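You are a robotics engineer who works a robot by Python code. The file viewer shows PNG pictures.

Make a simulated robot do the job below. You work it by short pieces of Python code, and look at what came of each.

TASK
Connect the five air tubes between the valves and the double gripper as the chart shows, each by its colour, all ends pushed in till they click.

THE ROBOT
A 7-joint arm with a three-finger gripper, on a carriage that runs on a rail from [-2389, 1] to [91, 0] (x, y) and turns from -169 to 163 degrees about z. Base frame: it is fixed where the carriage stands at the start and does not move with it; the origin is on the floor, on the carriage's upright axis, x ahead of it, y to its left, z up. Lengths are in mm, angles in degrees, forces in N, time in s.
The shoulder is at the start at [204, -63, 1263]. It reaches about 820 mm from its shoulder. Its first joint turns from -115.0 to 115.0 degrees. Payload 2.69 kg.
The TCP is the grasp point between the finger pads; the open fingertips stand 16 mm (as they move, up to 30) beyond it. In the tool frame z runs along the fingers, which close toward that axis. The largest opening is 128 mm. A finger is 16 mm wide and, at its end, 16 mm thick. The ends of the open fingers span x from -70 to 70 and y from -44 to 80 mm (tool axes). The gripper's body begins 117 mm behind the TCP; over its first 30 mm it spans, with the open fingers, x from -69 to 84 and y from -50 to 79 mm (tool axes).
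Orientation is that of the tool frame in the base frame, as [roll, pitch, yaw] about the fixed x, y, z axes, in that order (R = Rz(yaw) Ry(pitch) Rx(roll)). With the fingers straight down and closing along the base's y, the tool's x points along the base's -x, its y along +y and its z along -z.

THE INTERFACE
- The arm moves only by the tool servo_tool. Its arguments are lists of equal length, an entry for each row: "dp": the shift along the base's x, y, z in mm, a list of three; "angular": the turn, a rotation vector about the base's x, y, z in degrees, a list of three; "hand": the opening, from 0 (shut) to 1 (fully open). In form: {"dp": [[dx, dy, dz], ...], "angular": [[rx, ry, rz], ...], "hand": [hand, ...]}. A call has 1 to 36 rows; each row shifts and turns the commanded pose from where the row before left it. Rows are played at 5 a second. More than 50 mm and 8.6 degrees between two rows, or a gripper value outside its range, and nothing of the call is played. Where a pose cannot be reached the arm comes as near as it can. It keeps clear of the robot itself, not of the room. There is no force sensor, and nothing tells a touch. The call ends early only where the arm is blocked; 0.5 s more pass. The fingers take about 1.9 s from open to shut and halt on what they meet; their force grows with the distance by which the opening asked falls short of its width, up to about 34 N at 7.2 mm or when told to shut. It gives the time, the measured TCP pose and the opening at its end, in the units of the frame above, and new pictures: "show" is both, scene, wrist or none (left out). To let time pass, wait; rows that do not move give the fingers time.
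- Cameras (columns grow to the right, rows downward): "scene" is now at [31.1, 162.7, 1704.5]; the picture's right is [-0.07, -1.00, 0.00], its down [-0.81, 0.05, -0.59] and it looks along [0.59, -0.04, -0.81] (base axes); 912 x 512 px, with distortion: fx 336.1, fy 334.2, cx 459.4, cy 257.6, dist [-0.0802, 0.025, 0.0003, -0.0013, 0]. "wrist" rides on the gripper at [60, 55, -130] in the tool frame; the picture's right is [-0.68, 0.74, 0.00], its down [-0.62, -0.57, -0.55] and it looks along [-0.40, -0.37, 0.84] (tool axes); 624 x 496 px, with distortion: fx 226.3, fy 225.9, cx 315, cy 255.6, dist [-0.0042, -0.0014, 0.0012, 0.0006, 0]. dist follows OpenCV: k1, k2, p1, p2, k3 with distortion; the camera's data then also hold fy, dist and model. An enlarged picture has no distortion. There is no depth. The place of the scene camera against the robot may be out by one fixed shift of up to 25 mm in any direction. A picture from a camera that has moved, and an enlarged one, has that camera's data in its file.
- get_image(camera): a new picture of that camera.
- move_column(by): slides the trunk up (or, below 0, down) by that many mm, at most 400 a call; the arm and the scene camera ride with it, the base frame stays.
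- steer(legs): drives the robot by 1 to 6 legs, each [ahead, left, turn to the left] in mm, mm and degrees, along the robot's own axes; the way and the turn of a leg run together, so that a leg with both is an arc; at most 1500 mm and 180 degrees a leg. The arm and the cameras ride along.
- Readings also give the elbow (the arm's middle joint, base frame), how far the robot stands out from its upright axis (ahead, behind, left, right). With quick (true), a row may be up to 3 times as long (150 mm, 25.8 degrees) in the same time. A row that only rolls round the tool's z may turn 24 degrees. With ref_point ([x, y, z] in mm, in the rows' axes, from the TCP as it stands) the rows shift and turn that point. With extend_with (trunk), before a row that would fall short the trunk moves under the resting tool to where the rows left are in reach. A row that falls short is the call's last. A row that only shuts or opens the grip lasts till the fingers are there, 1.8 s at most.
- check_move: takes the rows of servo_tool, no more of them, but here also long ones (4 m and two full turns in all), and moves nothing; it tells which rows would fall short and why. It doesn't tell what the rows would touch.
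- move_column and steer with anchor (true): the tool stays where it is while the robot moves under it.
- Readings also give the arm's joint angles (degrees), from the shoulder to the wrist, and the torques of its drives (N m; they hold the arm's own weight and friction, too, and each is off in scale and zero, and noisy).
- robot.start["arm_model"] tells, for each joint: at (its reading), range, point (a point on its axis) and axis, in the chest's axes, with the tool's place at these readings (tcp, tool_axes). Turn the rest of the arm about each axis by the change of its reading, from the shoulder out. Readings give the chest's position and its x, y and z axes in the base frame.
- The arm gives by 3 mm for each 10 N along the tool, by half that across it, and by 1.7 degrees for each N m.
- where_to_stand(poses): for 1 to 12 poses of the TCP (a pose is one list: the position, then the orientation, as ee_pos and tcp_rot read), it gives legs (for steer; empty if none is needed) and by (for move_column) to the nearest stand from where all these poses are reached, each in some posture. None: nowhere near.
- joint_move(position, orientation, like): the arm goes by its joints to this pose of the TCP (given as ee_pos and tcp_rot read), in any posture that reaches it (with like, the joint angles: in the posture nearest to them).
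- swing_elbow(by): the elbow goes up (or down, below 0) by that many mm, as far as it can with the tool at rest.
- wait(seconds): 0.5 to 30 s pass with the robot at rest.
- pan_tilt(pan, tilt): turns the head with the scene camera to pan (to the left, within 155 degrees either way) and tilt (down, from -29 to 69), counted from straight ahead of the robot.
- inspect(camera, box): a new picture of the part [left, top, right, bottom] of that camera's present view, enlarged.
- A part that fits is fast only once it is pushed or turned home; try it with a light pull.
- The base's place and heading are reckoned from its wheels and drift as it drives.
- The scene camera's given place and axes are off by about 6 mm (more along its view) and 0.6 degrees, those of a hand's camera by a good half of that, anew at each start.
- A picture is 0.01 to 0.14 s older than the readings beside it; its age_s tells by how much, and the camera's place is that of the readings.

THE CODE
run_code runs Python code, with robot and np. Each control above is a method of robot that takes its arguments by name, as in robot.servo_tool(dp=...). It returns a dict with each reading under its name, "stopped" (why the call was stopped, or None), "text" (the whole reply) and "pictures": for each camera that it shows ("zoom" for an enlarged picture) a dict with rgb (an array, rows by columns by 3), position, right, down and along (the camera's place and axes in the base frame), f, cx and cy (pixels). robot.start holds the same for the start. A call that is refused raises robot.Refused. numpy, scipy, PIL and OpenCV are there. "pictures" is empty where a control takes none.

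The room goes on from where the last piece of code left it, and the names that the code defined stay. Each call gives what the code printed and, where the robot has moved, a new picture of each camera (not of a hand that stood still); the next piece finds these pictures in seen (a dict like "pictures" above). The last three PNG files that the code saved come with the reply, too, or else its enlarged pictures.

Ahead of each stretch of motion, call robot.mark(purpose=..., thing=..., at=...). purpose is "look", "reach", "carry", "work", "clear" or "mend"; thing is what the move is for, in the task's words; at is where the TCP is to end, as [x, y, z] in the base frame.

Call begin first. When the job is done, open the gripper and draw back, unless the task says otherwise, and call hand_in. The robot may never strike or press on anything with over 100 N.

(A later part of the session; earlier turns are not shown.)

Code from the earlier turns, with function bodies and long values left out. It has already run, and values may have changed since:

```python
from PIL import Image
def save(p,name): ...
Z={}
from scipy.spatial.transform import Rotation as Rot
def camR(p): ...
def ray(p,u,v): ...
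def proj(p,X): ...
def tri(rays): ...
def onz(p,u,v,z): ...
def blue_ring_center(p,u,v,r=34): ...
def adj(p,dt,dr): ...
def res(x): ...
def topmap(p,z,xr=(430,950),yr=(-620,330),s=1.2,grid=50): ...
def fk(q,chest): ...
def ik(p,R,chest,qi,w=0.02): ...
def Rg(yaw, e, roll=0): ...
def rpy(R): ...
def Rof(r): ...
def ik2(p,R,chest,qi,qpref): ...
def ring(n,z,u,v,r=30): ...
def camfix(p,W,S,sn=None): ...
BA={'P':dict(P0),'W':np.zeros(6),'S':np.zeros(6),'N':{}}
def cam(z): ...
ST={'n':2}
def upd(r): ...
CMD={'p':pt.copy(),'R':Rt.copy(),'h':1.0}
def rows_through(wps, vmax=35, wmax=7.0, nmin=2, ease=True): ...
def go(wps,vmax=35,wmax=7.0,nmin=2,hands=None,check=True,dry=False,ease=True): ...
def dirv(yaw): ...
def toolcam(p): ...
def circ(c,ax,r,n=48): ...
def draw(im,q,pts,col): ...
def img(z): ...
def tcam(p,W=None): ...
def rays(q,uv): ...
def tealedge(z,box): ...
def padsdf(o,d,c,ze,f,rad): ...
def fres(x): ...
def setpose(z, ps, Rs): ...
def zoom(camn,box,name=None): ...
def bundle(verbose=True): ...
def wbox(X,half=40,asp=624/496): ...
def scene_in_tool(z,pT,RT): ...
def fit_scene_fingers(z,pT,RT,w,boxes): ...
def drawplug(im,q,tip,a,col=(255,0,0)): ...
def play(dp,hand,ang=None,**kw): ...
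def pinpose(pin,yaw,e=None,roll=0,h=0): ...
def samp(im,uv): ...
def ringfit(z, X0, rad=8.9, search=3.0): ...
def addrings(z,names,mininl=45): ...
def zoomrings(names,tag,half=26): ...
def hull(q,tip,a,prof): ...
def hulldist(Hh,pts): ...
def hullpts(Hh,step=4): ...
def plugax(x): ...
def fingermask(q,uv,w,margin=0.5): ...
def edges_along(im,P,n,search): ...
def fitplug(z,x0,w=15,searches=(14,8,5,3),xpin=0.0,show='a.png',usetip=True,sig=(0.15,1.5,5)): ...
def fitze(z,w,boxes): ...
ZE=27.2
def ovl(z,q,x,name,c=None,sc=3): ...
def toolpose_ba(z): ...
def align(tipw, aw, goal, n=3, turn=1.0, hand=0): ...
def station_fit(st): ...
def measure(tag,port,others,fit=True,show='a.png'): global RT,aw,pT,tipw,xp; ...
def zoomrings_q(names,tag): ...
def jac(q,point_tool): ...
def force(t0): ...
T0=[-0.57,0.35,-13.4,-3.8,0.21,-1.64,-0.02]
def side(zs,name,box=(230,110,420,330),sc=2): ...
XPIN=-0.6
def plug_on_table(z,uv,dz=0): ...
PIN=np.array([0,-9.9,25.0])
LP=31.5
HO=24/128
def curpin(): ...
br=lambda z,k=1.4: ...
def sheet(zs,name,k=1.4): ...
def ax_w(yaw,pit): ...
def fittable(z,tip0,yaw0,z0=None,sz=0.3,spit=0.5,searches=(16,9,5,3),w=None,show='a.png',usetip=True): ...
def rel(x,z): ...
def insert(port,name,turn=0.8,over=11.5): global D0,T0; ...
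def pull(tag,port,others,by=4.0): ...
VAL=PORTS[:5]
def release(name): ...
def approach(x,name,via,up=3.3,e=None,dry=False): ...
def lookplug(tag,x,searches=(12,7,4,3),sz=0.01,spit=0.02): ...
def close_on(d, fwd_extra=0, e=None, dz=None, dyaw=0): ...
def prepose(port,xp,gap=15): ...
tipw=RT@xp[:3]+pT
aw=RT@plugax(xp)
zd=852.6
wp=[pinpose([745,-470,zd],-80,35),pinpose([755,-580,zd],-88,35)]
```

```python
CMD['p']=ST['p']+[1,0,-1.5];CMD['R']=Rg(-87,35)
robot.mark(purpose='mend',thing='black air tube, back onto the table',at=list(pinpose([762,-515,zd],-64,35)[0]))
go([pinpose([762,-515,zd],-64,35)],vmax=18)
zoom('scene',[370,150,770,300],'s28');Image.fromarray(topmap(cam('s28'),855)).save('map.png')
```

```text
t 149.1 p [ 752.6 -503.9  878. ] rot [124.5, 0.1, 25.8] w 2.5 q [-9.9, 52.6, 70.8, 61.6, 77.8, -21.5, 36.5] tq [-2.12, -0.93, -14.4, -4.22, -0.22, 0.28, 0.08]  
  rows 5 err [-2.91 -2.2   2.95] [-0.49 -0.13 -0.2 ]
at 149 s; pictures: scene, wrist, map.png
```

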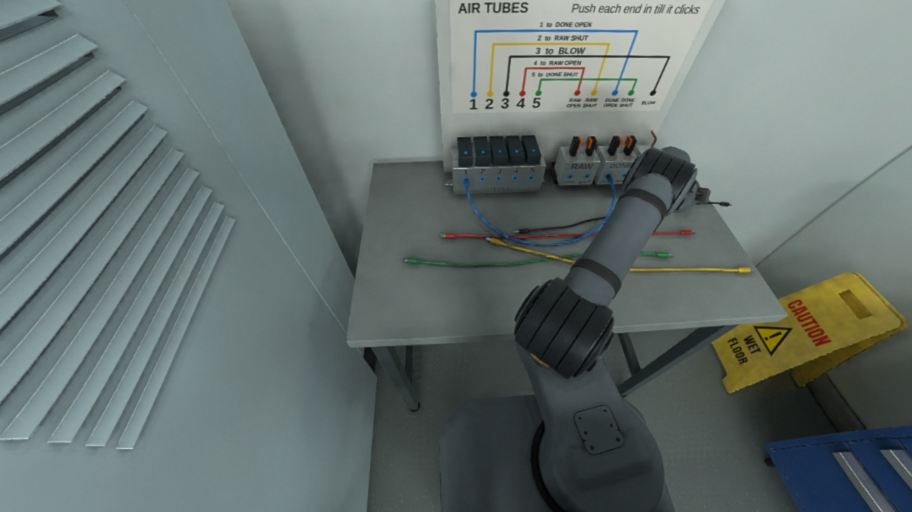

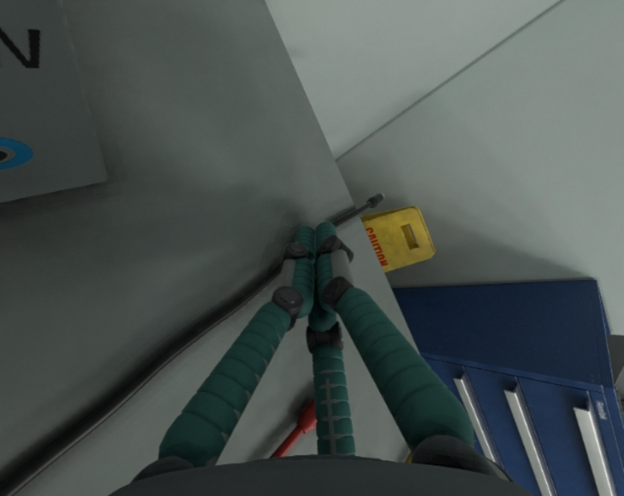

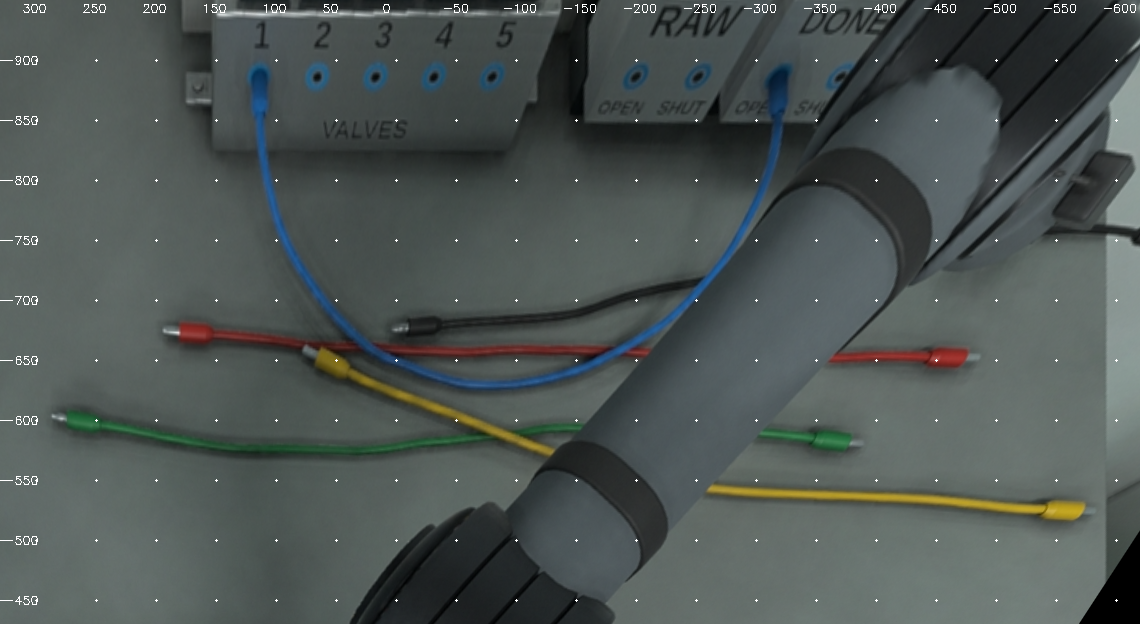

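```python
def checked(dp,an,h):
    t=robot.check_move(dp=np.array(dp).tolist(),angular=np.array(an).tolist(),hand=[float(x) for x in h])['text']
    if 'every row' not in t: raise RuntimeError(t)
def go2(wps,vmax=35,wmax=7.5,extra=None,hx=None):
    dp,an,h,pp_,rr=rows_through(wps,vmax,wmax)
    if extra is not None:
        dp=np.vstack([dp,extra]);an=np.vstack([an,np.zeros((len(extra),3))]);h=np.r_[h,[h[-1]]*len(extra) if hx is None else hx]
    checked(dp,an,h);return play(dp,np.clip(h,0,1),an)
zoom('scene',[485,205,565,250],'s29');zoom('scene',[440,160,560,200],'s30');addrings('s30',VAL[1:]);station_fit(Z['s29']['st'])
xk=fittable('s29',[675.5,4],95,sz=0.01,spit=0.02,searches=(25,14,8,4),show='b.png')
E=26;c=curpin()
robot.mark(purpose='reach',thing='black air tube, left end',at=list(pinpose([700,-28,857],95)[0]))
go2([pinpose(c+[-3,4,30],-62,35,h=8/128),pinpose([745,-380,945],-25,30,h=HO),pinpose([735,-190,950],45,28,h=HO),pinpose([692,-80,900],92,h=HO),pinpose([687,-68,876],95,h=HO)],vmax=42)
zoom('wrist',[220,160,400,303],'w28');sheet(['w28'],'a.png')
```

```text
v2 s30 [317.99 252.84] 8.72 70 pred [317.91 252.61]
v3 s30 [441.47 248.14] 8.73 70 pred [441.29 247.91]
v4 s30 [564.56 243.47] 8.7 72 pred [564.32 243.23]
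v5 s30 [687.31 238.81] 8.69 68 pred [686.99 238.59]
station s33 [ 0.11 -0.01 -0.05  0.   -0.    0.  ] cost 0.0 4 sd [0.86 0.8  0.84]
s29 tip [674.72   3.69 856.47] yaw,pit [95.14 -0.  ] cost 34.5 141
t 154.1 p [685.8 -86.1 895.7] rot [115.9, -0.1, -175.0] w 23.9 q [8.1, 29.7, 86.3, 29.5, -12.3, 144.5, -102.1] tq [-0.28, 0.75, -16.28, -4.5, 1.29, 1.64, 0.06]  
  err [-2.78 -0.04 -0.16] [ 0.09  0.11 -0.  ]
at 154 s; pictures: scene, wrist, b.png, a.png
```

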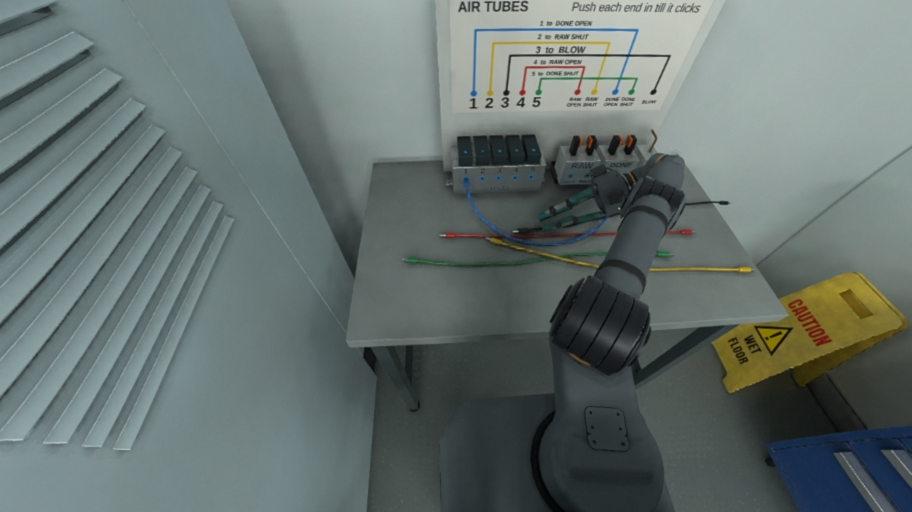

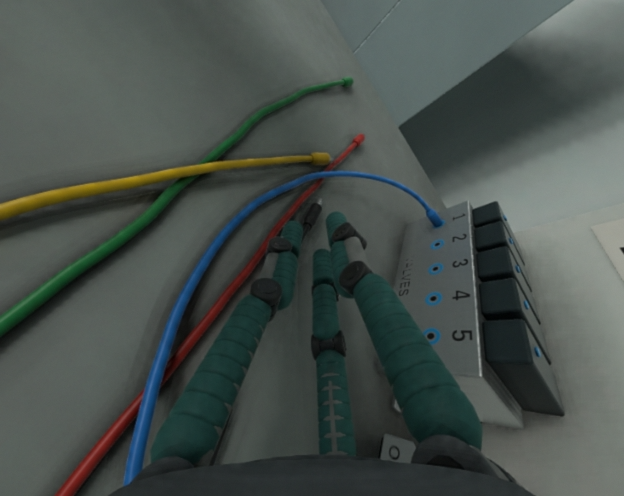

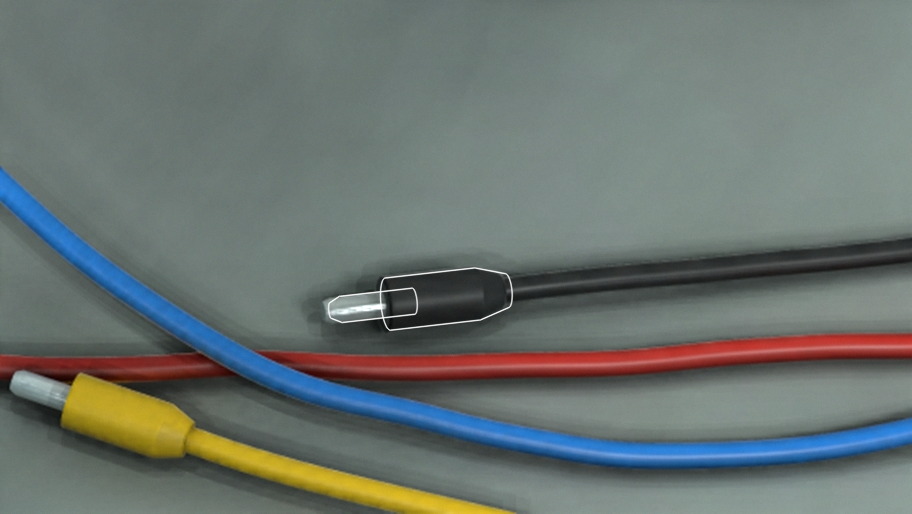

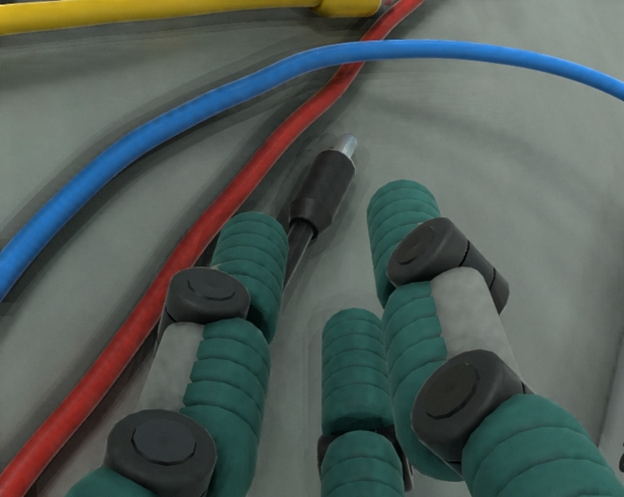

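```python
zoomrings_q(VAL[1:],'w28');station_fit(Z['w28']['st']);pT,RT=toolpose_ba('w28');print('tool-cmd',pT-CMD['p'])
xk=fittable('w28',xk,95,sz=0.01,spit=0.02,w=23.9,searches=(12,7,4),show=None)
print('red',[onz(cam('w28'),u,v,853.5).round(1)[:2].tolist() for u,v in [(258,172),(220,210),(190,250),(160,298),(110,365)]],'black',[onz(cam('w28'),u,v,855).round(1)[:2].tolist() for u,v in [(296,240),(284,270)]])
CMD['p']=pT+[0,0,0.4];c=curpin();print('pin',c)
```

```text
station w34 [-0.67 -0.39 -0.68 -0.04  0.02  0.03] cost 0.9 4 sd [0.49 0.27 0.37]
tool-cmd [-4.22  0.08 -0.78]
w28 tip [676.14   5.32 856.47] yaw,pit [94.83 -0.  ] cost 8.9 86
red [[661.1, -30.9], [659.4, -50.5], [659.7, -66.6], [661.2, -82.8], [661.5, -104.1]] black [[680.4, -39.4], [682.3, -50.2]]
pin [682.78 -67.92 875.62]
at 154 s; pictures: 220_zoom.png, 221_zoom.png, 222_zoom.png
```

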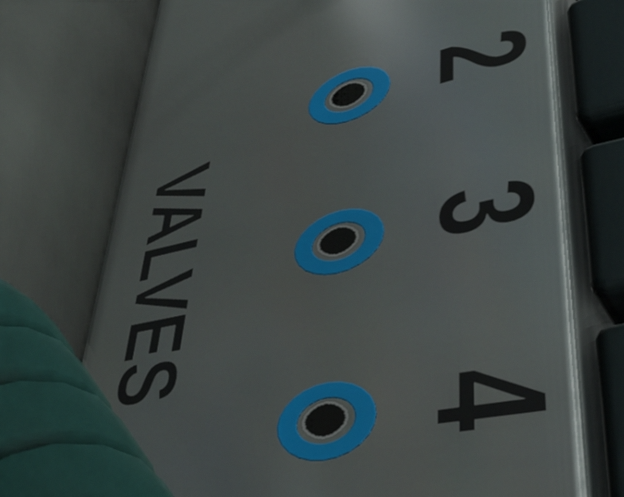

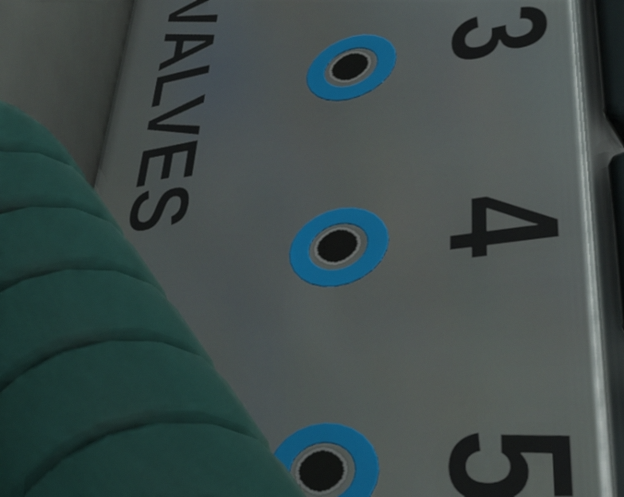

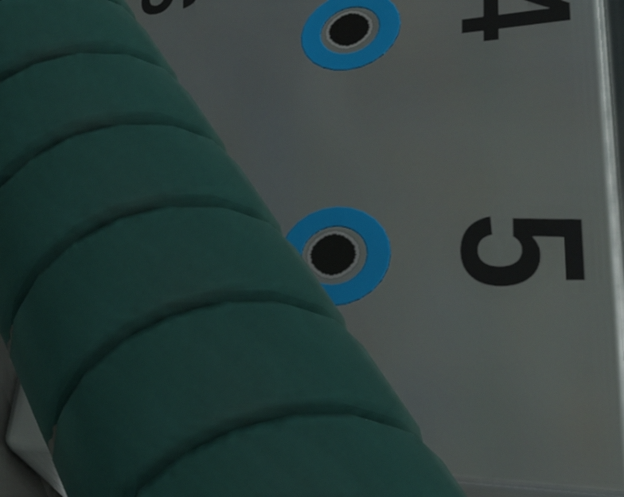

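```python
go2([pinpose([688.3,-54,868],95,h=HO)],vmax=14,extra=[[0,0,-9.2]])
go2([pinpose([696,-43,858.8],93.5,h=HO),pinpose([696,-25,858.8],92,h=HO)],vmax=12)
zoomrings_q(VAL[1:],'w29');zoom('wrist',[262,192,366,275],'w29');station_fit(Z['w29']['st'])
xk=fittable('w29',[692,7],91,sz=0.01,spit=0.02,w=23.9,searches=(22,14,7,4));d=rel(xk,'w29')
```

```text
t 155.1 p [692.7 -72.2 877.4] rot [115.8, 0.1, -175.1] w 23.9 q [7.4, 29.0, 89.3, 26.9, -9.4, 141.9, -99.5] tq [-0.04, 0.86, -15.39, -4.17, 0.71, 0.89, -0.04]  
  err [ 2.82 -0.14 -1.26] [ 0.21 -0.08 -0.1 ]
t 156.6 p [699.3 -46.3 879. ] rot [116.5, -0.1, -178.1] w 23.9 q [-5.2, 42.8, 87.8, 29.6, -5.3, 137.0, -95.8] tq [-1.56, -1.55, -14.92, -3.67, 1.11, 1.44, -0.03]  
  err [ 2.67 -3.18  0.34] [-0.5   0.08 -0.1 ]
station w36 [-0.46 -0.38  0.03 -0.01  0.    0.02] cost 0.3 3 sd [0.51 0.33 0.36]
w29 tip [690.58   3.98 856.47] yaw,pit [86.46  0.  ] cost 49.5 118
pinch point from hand pin: fwd 1.8 left 8.9 up -1.9 dyaw -5.5 tool-cmd [ 1.56 -3.79 -0.31]
at 157 s; pictures: scene, wrist, a.png
```

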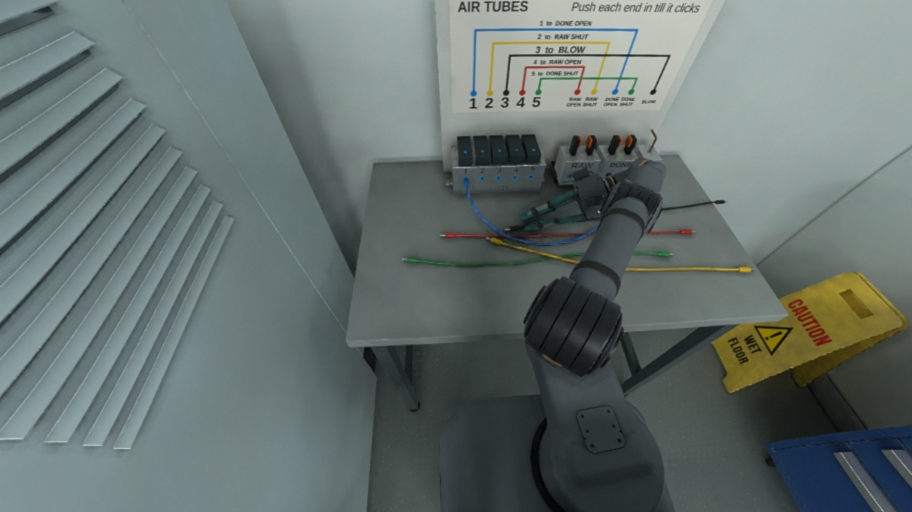

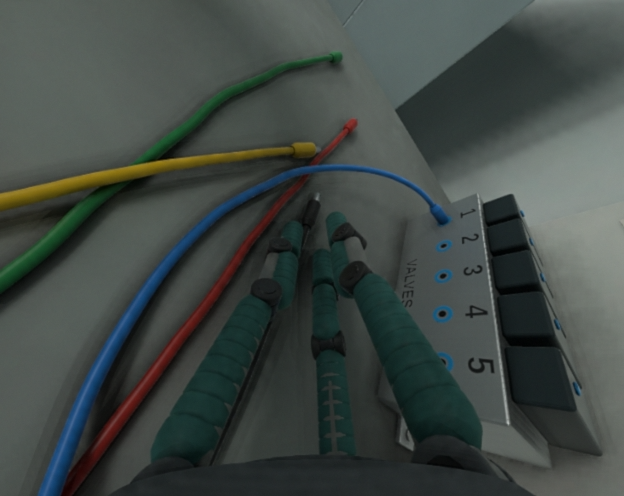

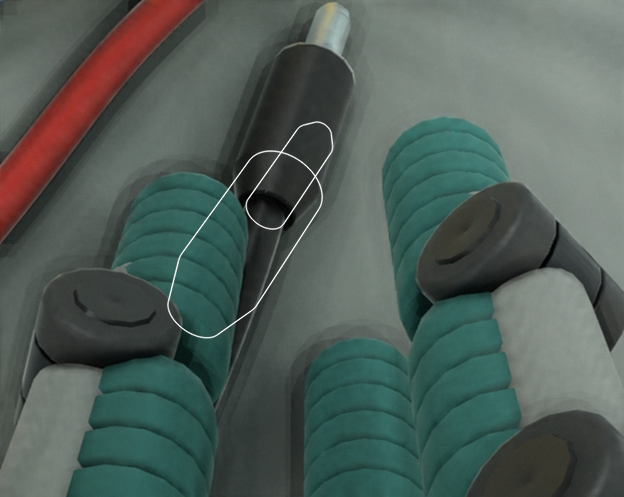

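```python
zoom('wrist',[262,172,366,255],'w30')
t0=onz(cam('w29'),333,12,BA['zt']);t1=onz(cam('w29'),268,212,BA['zt']);print(t0,t1)
yw=np.degrees(np.arctan2(*(t0-t1)[[1,0]]))
xk=fittable('w30',t0,yw,sz=0.01,spit=0.02,w=23.9,searches=(14,8,4));d=rel(xk,'w30')
zoom('scene',[470,200,550,245],'s31');sheet(['s31'],'b.png')
print('red',[onz(cam('w29'),u,v,853.5).round(1)[:2].tolist() for u,v in [(170,10),(90,95),(10,205)]])
```

```text
[682.6   24.44 856.47] [689.76 -15.69 856.47]
w30 tip [682.91  24.89 856.47] yaw,pit [98.9  0. ] cost 18.6 172
pinch point from hand pin: fwd 23.1 left 9.0 up -1.9 dyaw 6.9 tool-cmd [ 1.56 -3.79 -0.31]
red [[662.9, 1.4], [661.1, -20.7], [661.4, -42.6]]
at 157 s; pictures: a.png, b.png
```

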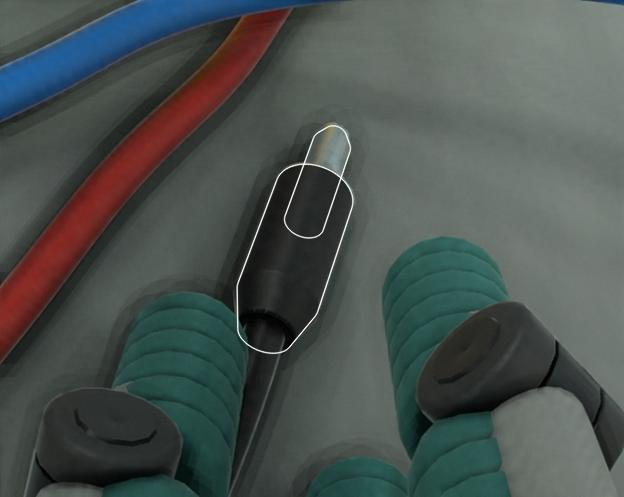

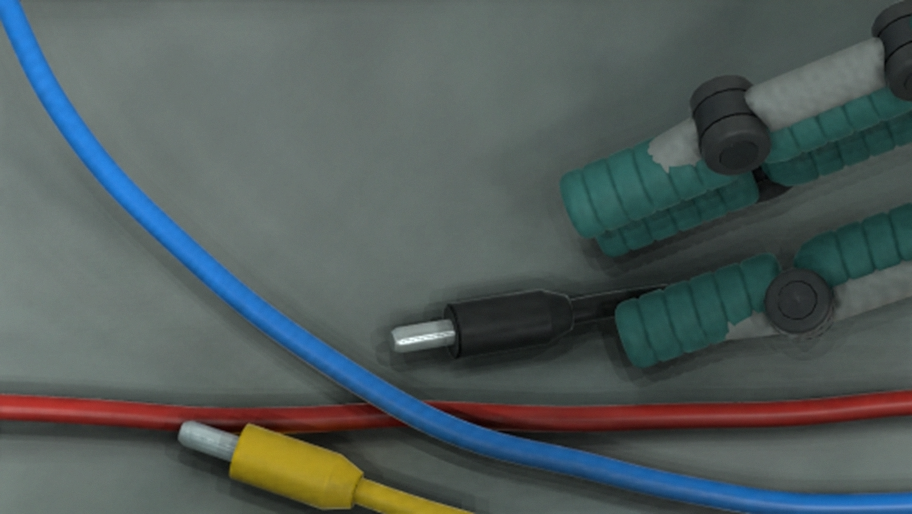

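```python
CMD['p']=CMD['p']+[2.0,0,0]
pinK=xk[:3]-LP*dirv(xk[3])
go2([pinpose(curpin()+[-2,0,9],93,h=HO),pinpose(pinK+[2,-0.5,10],97,h=HO)],vmax=13)
zoomrings_q(VAL[1:],'w31');zoom('wrist',[262,192,366,275],'w31');station_fit(Z['w31']['st'])
xk=fittable('w31',xk,xk[3],sz=0.01,spit=0.02,w=23.9,searches=(14,7,4));d=rel(xk,'w31')
```

```text
t 157.8 p [693.3 -26.6 887.2] rot [116.2, 0.0, -173.1] w 23.9 q [-4.6, 39.3, 85.9, 32.3, -8.1, 139.0, -99.1] tq [-0.52, -0.46, -15.08, -3.85, 1.05, 1.33, -0.01]  
  err [ 1.31 -1.88  0.87] [-0.2  -0.02 -0.1 ]
station w37 [-0.99 -0.92 -1.04 -0.02  0.03  0.02] cost 2.2 2 sd [0.63 0.53 0.43]
w31 tip [680.03  23.94 856.47] yaw,pit [104.19  -0.  ] cost 42.1 98
pinch point from hand pin: fwd 2.7 left 1.1 up -9.2 dyaw 7.2 tool-cmd [-0.65 -2.41 -0.74]
at 159 s; pictures: scene, wrist, a.png
```

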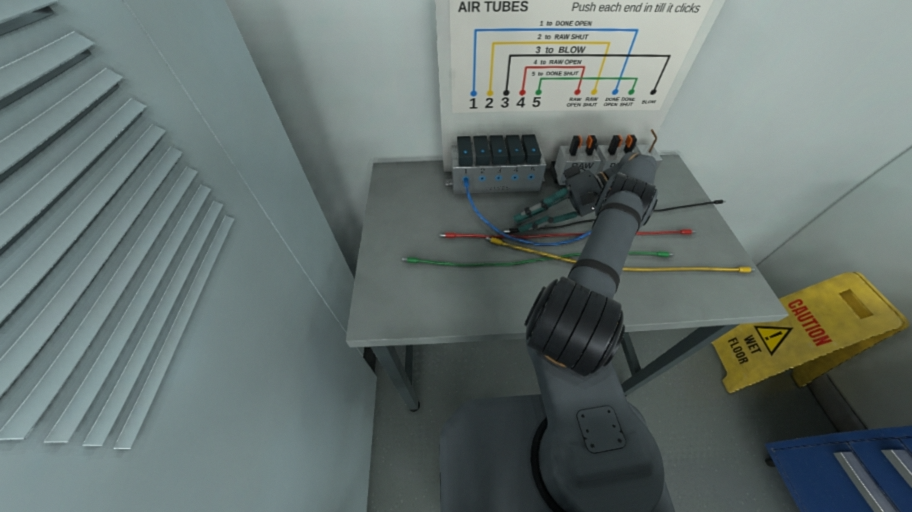

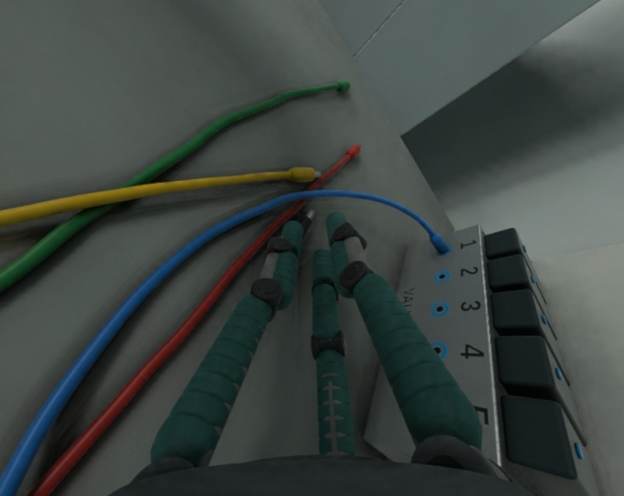

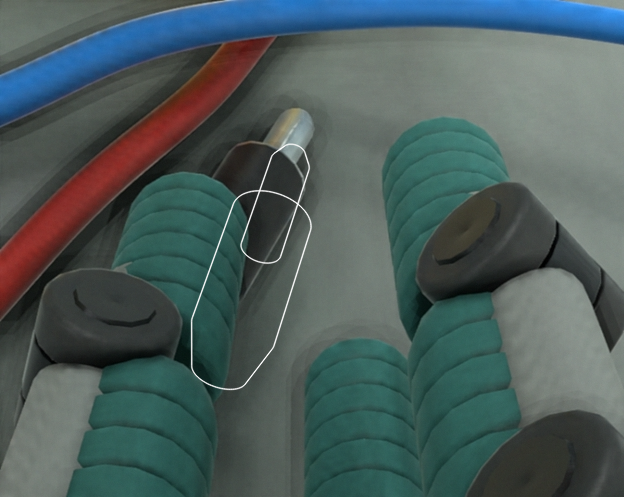

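```python
t0=onz(cam('w31'),298,117,BA['zt']);print(t0)
xk=fittable('w31',t0,95,sz=0.01,spit=0.02,w=23.9,searches=(12,7,4));d=rel(xk,'w31')
zoom('scene',[470,200,550,245],'s32');zoom('scene',[440,160,560,200],'s33');addrings('s33',VAL[1:]);station_fit(Z['s32']['st'])
xs=fittable('s32',xk,xk[3],sz=0.01,spit=0.02,searches=(14,8,4),show='b.png')
print('red',[onz(cam('w31'),u,v,853.5).round(1)[:2].tolist() for u,v in [(215,95),(150,150),(80,207),(20,270)]])
```

```text
[677.41  29.34 856.47]
w31 tip [677.74  29.3  856.47] yaw,pit [94.24  0.  ] cost 15.1 116
pinch point from hand pin: fwd 8.1 left 8.1 up -9.2 dyaw -2.7 tool-cmd [-0.65 -2.41 -0.74]
v2 s33 [317.7  247.88] 8.72 71 pred [317.47 247.4 ]
v3 s33 [441.41 243.15] 8.72 69 pred [441.15 242.66]
v4 s33 [564.8  238.44] 8.72 70 pred [564.48 237.95]
v5 s33 [687.78 233.77] 8.69 69 pred [687.45 233.27]
station s37 [ 0.09  0.02  0.01  0.   -0.01  0.  ] cost 0.0 4 sd [0.86 0.8  0.84]
s32 tip [676.63  28.58 856.47] yaw,pit [93.37 -0.  ] cost 26.3 142
red [[666.0, 21.6], [664.0, 4.2], [662.0, -12.2], [661.5, -26.4]]
at 159 s; pictures: a.png, b.png
```

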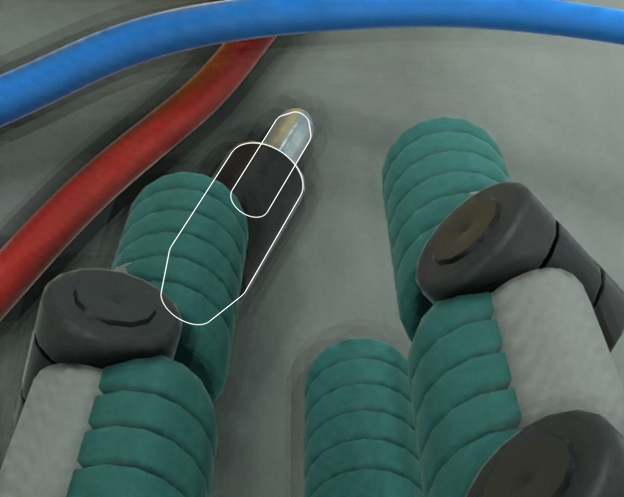

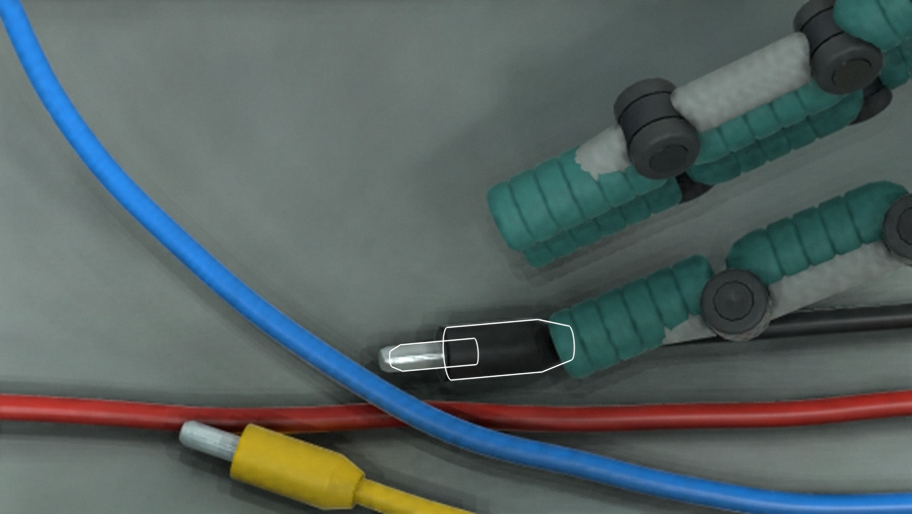

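```python
play([[-3.8,2,0],[-0.8,6,0],[6.5,0,0],[6.5,0,0],[-2.5,0,-2],[-1.8,0,-4.8]],[HO]*6,[[0,0,0],[0,0,-1.5],[0,0,-1.5],[0,0,-1.5],[0,0,0],[0,0,0]])
zoomrings_q(VAL[1:],'w32');zoom('wrist',[262,192,366,275],'w32');station_fit(Z['w32']['st'])
sheet(['w32'],'b.png')
xk=fittable('w32',[690,30],92,sz=0.01,spit=0.02,w=23.9,searches=(20,12,7,4));d=rel(xk,'w32')
```

```text
t 160.3 p [695.7 -17.9 878.3] rot [116.1, 0.1, -177.6] w 23.9 q [-13.2, 50.1, 87.3, 31.6, -4.1, 135.4, -95.7] tq [-0.72, 0.63, -16.45, -3.96, 1.23, 1.65, 0.02]  
  err [-0.39 -1.18 -1.23] [-0.1 -0.1 -0.1]
station w38 [-0.37 -0.78  0.42 -0.   -0.01  0.  ] cost 0.6 3 sd [0.46 0.29 0.34]
w32 tip [691.97  29.15 856.47] yaw,pit [89.62  0.  ] cost 35.1 143
pinch point from hand pin: fwd -1.7 left 2.2 up -2.0 dyaw -2.8 tool-cmd [-1.5  -1.95 -1.15]
at 160 s; pictures: scene, wrist, b.png, a.png
```

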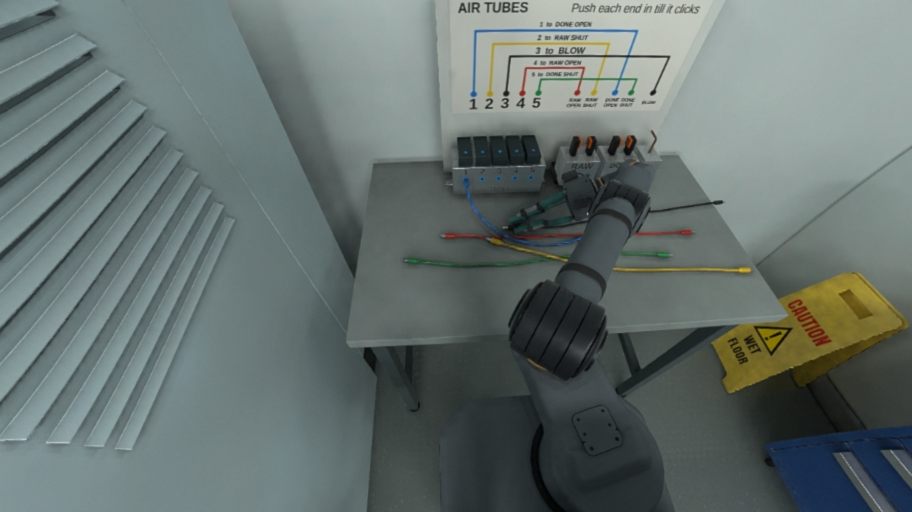

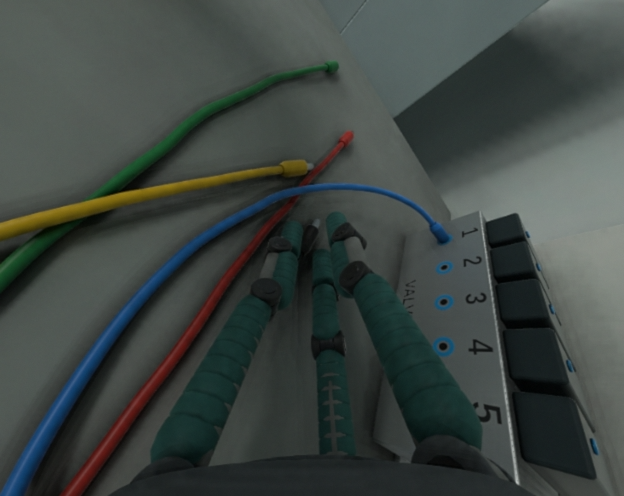

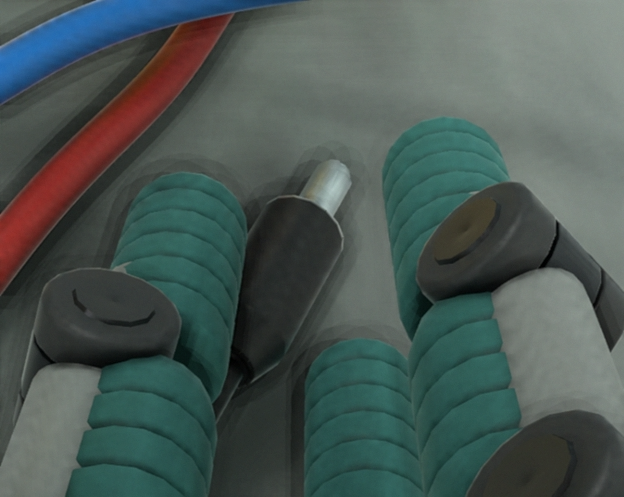

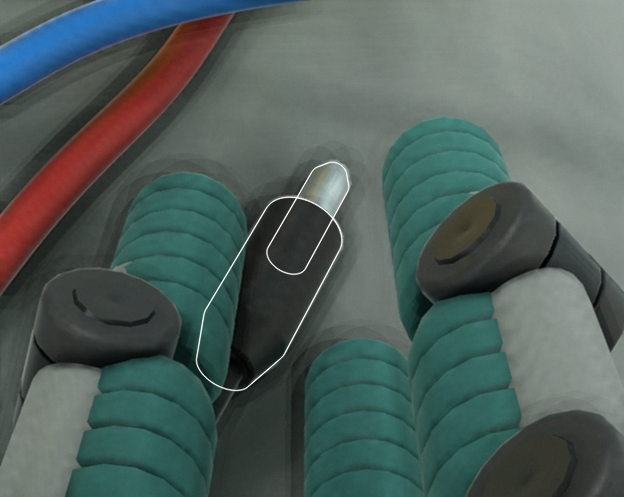

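```python
LP=30.6
def close2(d,dyaw=0,pre=2.8):
    f=CMD['R'][:,2]*[1,1,0];f/=np.linalg.norm(f)
    dz=d[2]-pre;z1=min(0,d[2]+0.3)
    rows=[d*[1,1,0]+[0,0,z1],[0,0,(dz-z1)*0.6],[0,0,(dz-z1)*0.4],[0,0,0]]
    R2=Rot.from_rotvec([0,0,np.radians(dyaw)]).as_matrix();rows[0]=rows[0]+CMD['R']@PIN-R2@CMD['R']@PIN
    return play(rows,[HO,16/128,8/128,0],[[0,0,dyaw],[0,0,0],[0,0,0],[0,0,0]])
def gripinfo(xp):
    a_=plugax(xp);fp=np.array([0,-ST['r']['gripper_width']/4-4,ZE-3.15]);v=xp[:3]-fp;al=v@a_;off=v-al*a_
    e_=np.radians(xp[3]);th=(ST['r']['gripper_width']/2+8+4.5)*np.sin(e_)+(ZE-3.15)*np.cos(e_)+3.45
    print('tip ahead of pinch',round(al,1),'plug below finger axes',round(np.linalg.norm(off[1:]),1),'tip ahead of thumb',round(xp[:3]@a_-th,1))
d=rel(xk,'w32');close2(d,dyaw=-2)
zoom('wrist',[262,192,366,275],'w33');xp=fitplug('w33',[-0.4,3.5,52.5,26,0],xpin=XPIN);gripinfo(xp)
```

```text
pinch point from hand pin: fwd -0.8 left 2.1 up -2.0 dyaw -2.8 tool-cmd [-1.5  -1.95 -1.15]
t 166.3 p [693.7 -18.2 876.6] rot [115.9, 0.0, -179.6] w 14.8 q [-15.9, 54.2, 87.4, 32.4, -2.6, 133.9, -94.8] tq [-0.12, 0.14, -14.52, -4.04, 0.23, 0.15, -0.02]  
  err [ 0.34 -0.61  1.89] [ 0.1  0.  -0.1]
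plug tip [-0.18  3.41 53.53] pitch,yaw [27.61  0.82] sd [0.15 0.17 0.38 0.43 0.23] pin [ -0.62 -10.72  26.5 ] len 30.5 cost 14.9 126
tip ahead of pinch 31.3 plug below finger axes 3.8 tip ahead of thumb 15.0
at 167 s; pictures: scene, wrist, a.png
```

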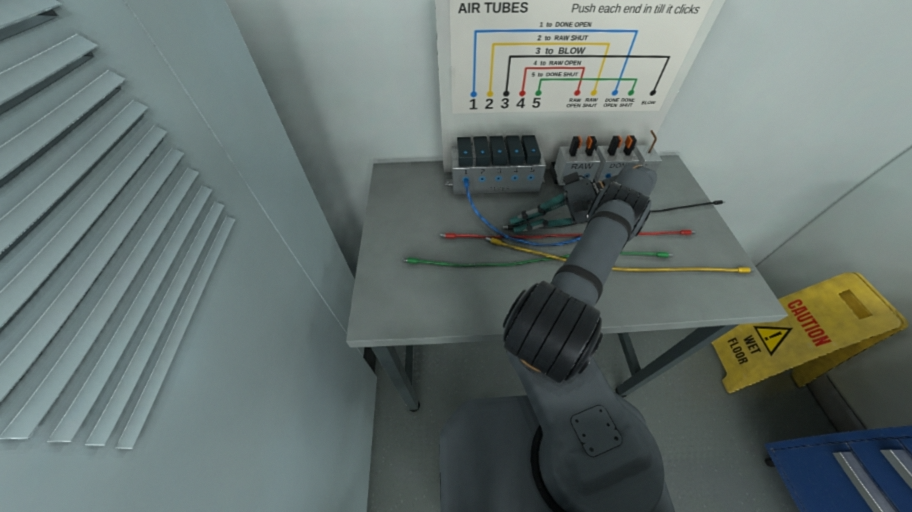

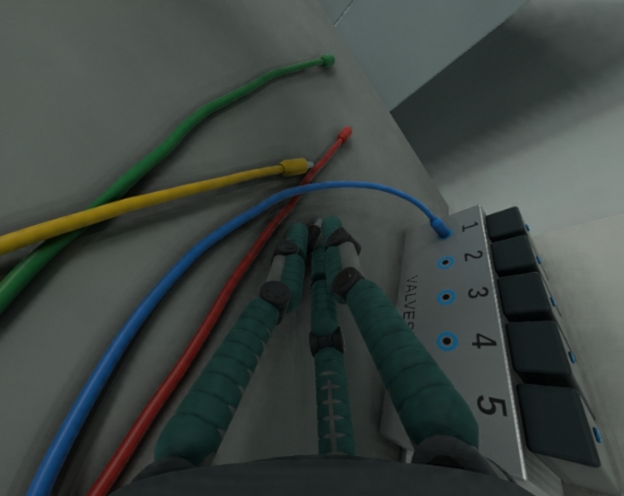

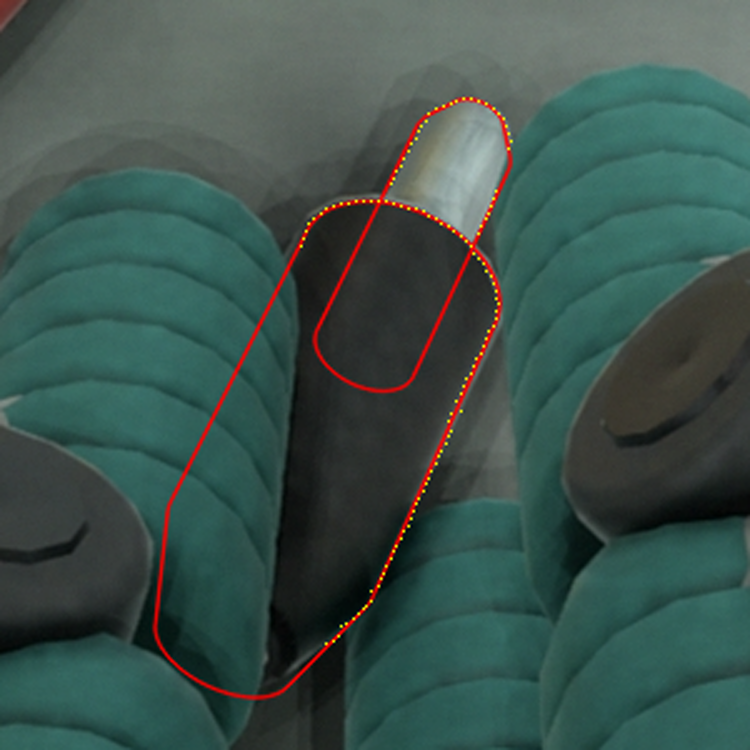

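```python
c=curpin()
robot.mark(purpose='carry',thing='black air tube, left end to valve 3',at=list(prepose('v3',xp)[0]))
go2([pinpose(c+[6,2,26],86),pinpose([740,30,905],45),pinpose([768,30,906],12,27),prepose('v3',xp)],vmax=30)
measure('m10','v3',VAL[1:]);gripinfo(xp)
```

```text
t 171.6 p [767.   26.9 924.6] rot [117.8, 0.0, 90.2] w 14.8 q [-103.4, 120.6, 58.4, 85.5, 138.6, 33.7, -77.6] tq [0.17, -0.17, -16.42, -6.1, 0.22, 1.83, 0.04]  
  err [ 1.34 -1.85 -0.6 ] [-0.    0.19  0.2 ]
station w40 [-0.4  -0.3   0.16  0.01  0.   -0.04] cost 0.5 3 sd [0.3  0.25 0.29]
plug tip [ 2.66  4.26 52.06] pitch,yaw [31.    6.24] sd [0.14 0.16 0.32 0.43 0.24] pin [ -0.6 -11.1  26.5] len 30.0 cost 20.0 138
tool-cmd [ 0.64 -2.33 -0.82] [-0.09  0.1   0.22] axis [0.99 0.11 0.06] PORT-TIP [15.31 -0.66 -0.53]
tip ahead of pinch 30.3 plug below finger axes 4.2 tip ahead of thumb 12.5
at 175 s; pictures: scene, wrist, a.png
```

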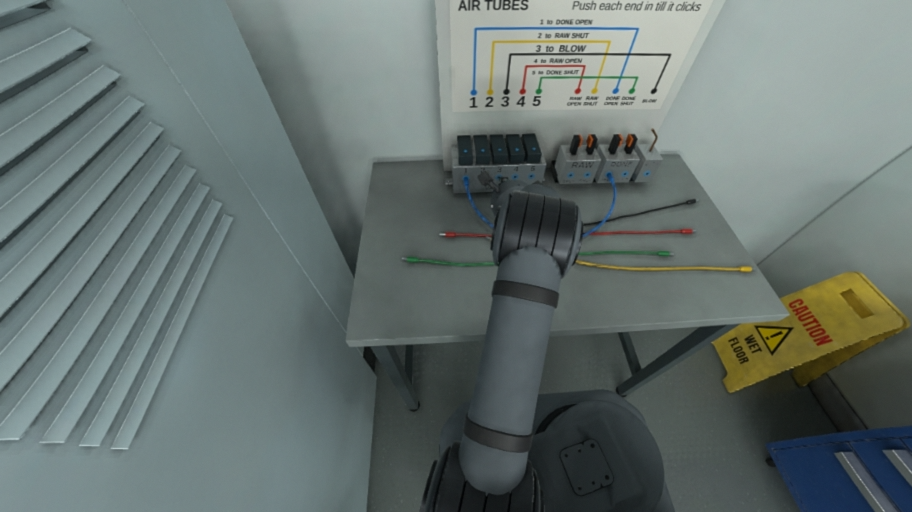

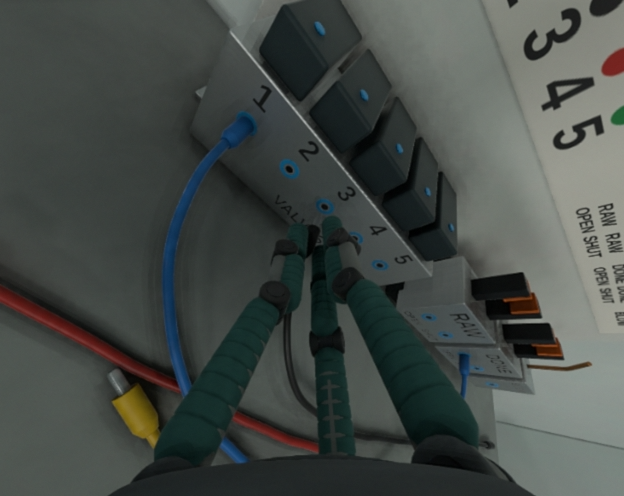

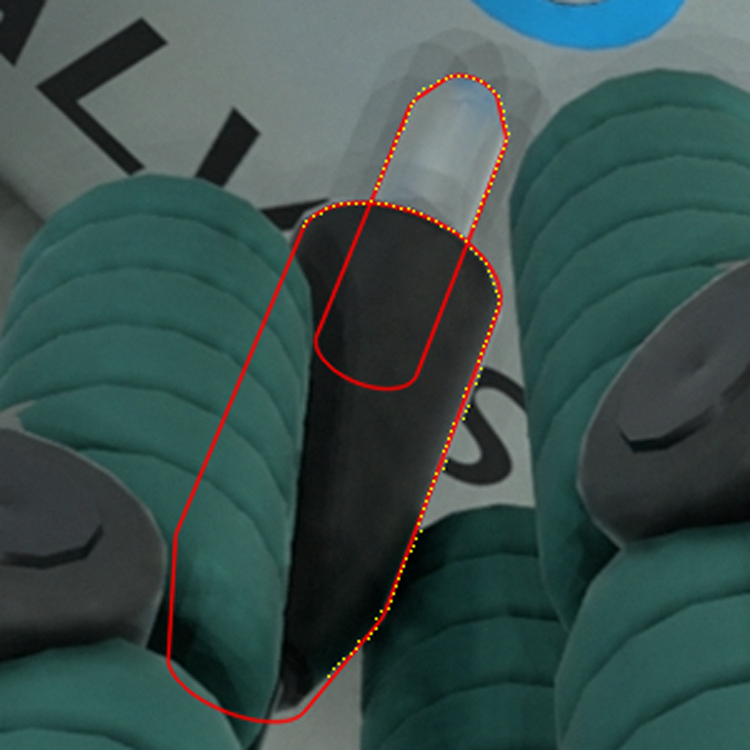

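```python
zoom('wrist',[262,192,366,275],'m10b');print(robot.get_image(camera='wrist')['text'])
xp2=fitplug('m10b',xp,w=14.8,xpin=XPIN,searches=(5,3),show=None)
side(['w33','m10','m10b'],'a.png',box=(230,110,420,420))
```

```text
taken
plug tip [ 2.65  4.26 52.05] pitch,yaw [31.01  6.22] sd [0.14 0.16 0.32 0.44 0.25] pin [ -0.6  -11.09  26.5 ] len 30.0 cost 20.1 138
at 178 s; pictures: a.png
```

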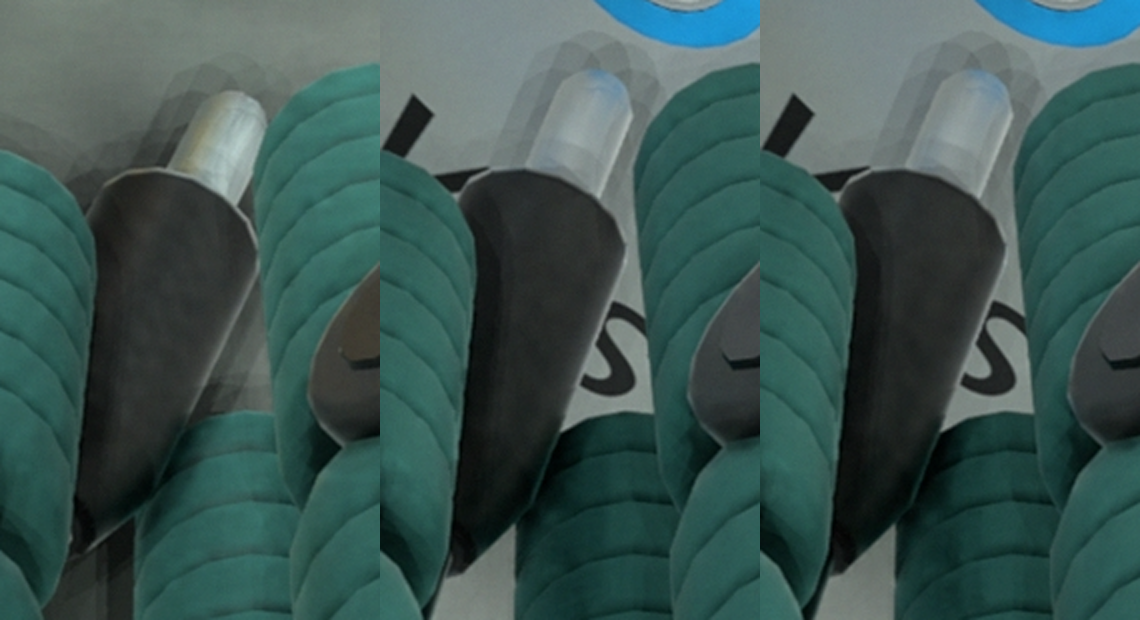

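```python
def aim(port,gap=2.0,ty=0.85,tp=0.3):
    P=BA['P'][port];w=np.cross(aw,[1,0,0])*[0,tp,ty];Rw=Rot.from_rotvec(w).as_matrix();off=tipw-pT
    d=(P-[gap,0,0]-tipw)+off-Rw@off
    return play([d*0.6,d*0.4],[0,0],[np.degrees(w)*0.6,np.degrees(w)*0.4])
robot.mark(purpose='work',thing='black air tube, left end into valve 3',at=list(CMD['p']+[28,0,0]))
aim('v3')
measure('m11','v3',['v2','v4','v5']);gripinfo(xp)
```

```text
t 179.1 p [780.1  32.7 925. ] rot [118.6, -0.2, 84.5] w 14.8 q [-100.7, 114.0, 57.8, 84.7, 156.3, 28.5, -85.8] tq [-0.56, 0.48, -16.42, -5.92, 0.22, 1.83, -0.05]  
  err [ 0.82  0.02 -0.49] [ 0.25 -0.01 -0.01]
station w41 [-0.09 -0.61 -0.12 -0.01  0.   -0.  ] cost 0.2 2 sd [0.3  0.24 0.3 ]
plug tip [ 2.59  4.26 52.16] pitch,yaw [31.07  6.1 ] sd [0.14 0.16 0.32 0.44 0.24] pin [ -0.61 -11.2   26.5 ] len 30.1 cost 19.0 138
tool-cmd [ 0.27 -0.84 -1.51] [ 0.23 -0.    0.  ] axis [1.   0.01 0.04] PORT-TIP [ 2.26 -1.35  0.67]
tip ahead of pinch 30.4 plug below finger axes 4.3 tip ahead of thumb 12.6
at 182 s; pictures: scene, wrist, a.png
```

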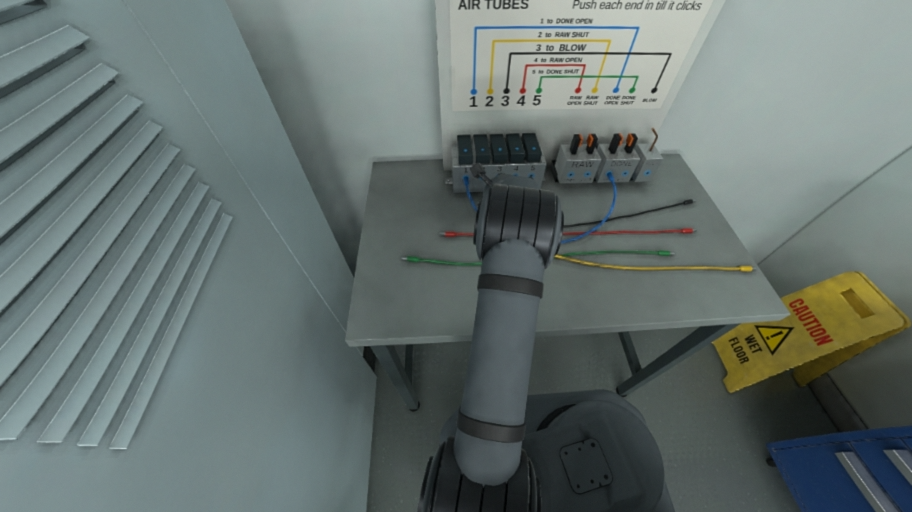

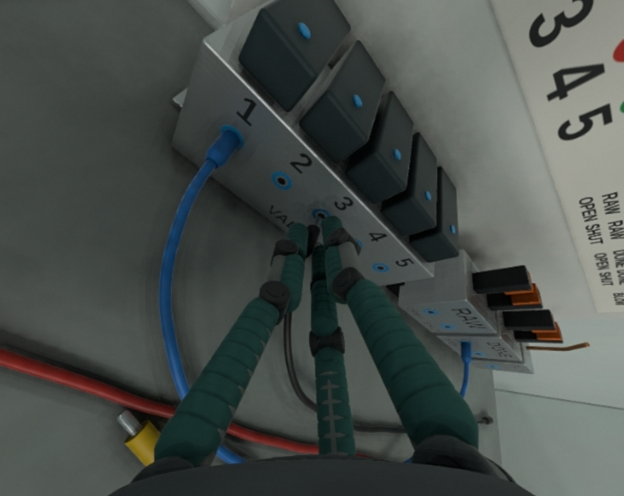

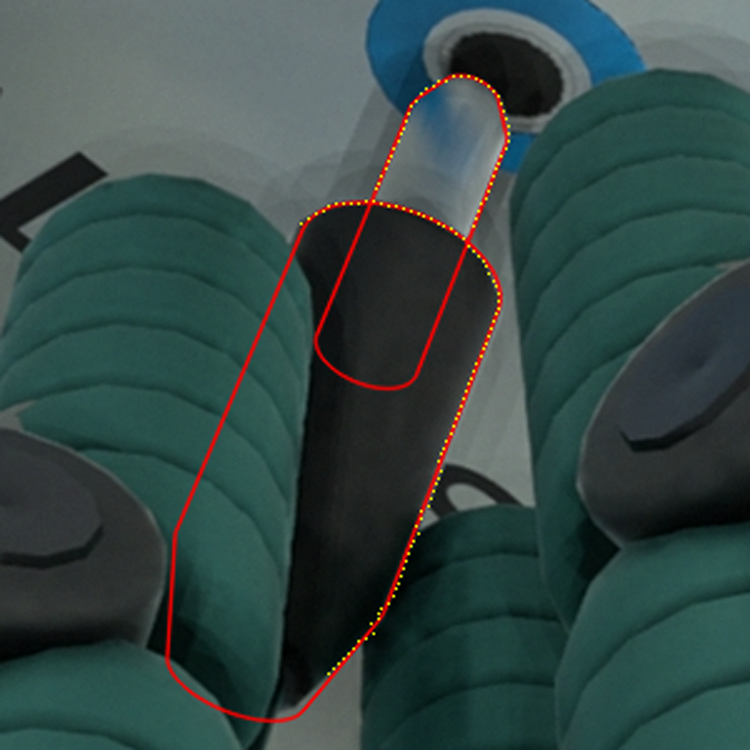

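```python
def enter(port,others,tag,lift=0.0):
    global T0
    T0=list(ST['r']['joint torques']);d=BA['P'][port]-tipw
    rows=[[max(0,d[0]-1.5),d[1],d[2]],[d[0]-max(0,d[0]-1.5)+2,0,0],[3.5,0,lift/2],[3,0,lift/2]]
    checked(rows+[[15,0,0]],np.zeros((5,3)),[0]*5)
    play(rows,[0]*4);F=force(T0)
    measure(tag,port,others,fit=None)
    return F
def press(port,others,tag,over=10.5):
    depth=(tipw-BA['P'][port])[0];tot=13-depth+over-(CMD['p'][0]-pT[0]-CO[0])
    play([[tot*0.35,0,0],[tot*0.35,0,0],[tot*0.3,0,0]],[0]*3);force(T0)
    measure(tag,port,others,fit=None)
CO=CMD['p']-pT
F=enter('v3',['v2','v4','v5'],'m12',lift=0.8)
side(['m11','m12'],'a.png',box=(230,110,420,420))
```

```text
t 185.5 p [787.5  32.1 925.9] rot [119.0, 0.0, 84.7] w 14.8 q [-91.5, 105.8, 55.0, 90.4, 154.9, 31.5, -87.0] tq [0.59, -0.14, -16.89, -7.79, 0.14, 2.59, 0.05]  
  err [-2.53  0.77 -1.06] [0.09 0.41 0.19]
force by the hand [ 8.68 -1.01 -1.89] resid [ 0.23 -0.18 -0.1   0.16 -0.18  0.03  0.1 ] chest [84.9, 0.7, 1096.0] [82.0, -2.5, 0.0]
station w42 [ 0.3  -0.98 -0.47  0.01  0.   -0.02] cost 0.7 2 sd [0.29 0.23 0.3 ]
tool-cmd [-2.33 -0.3  -2.36] [0.12 0.33 0.07] axis [1.   0.01 0.04] PORT-TIP [-5.78 -0.55  0.32]
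at 189 s; pictures: scene, wrist, a.png
```

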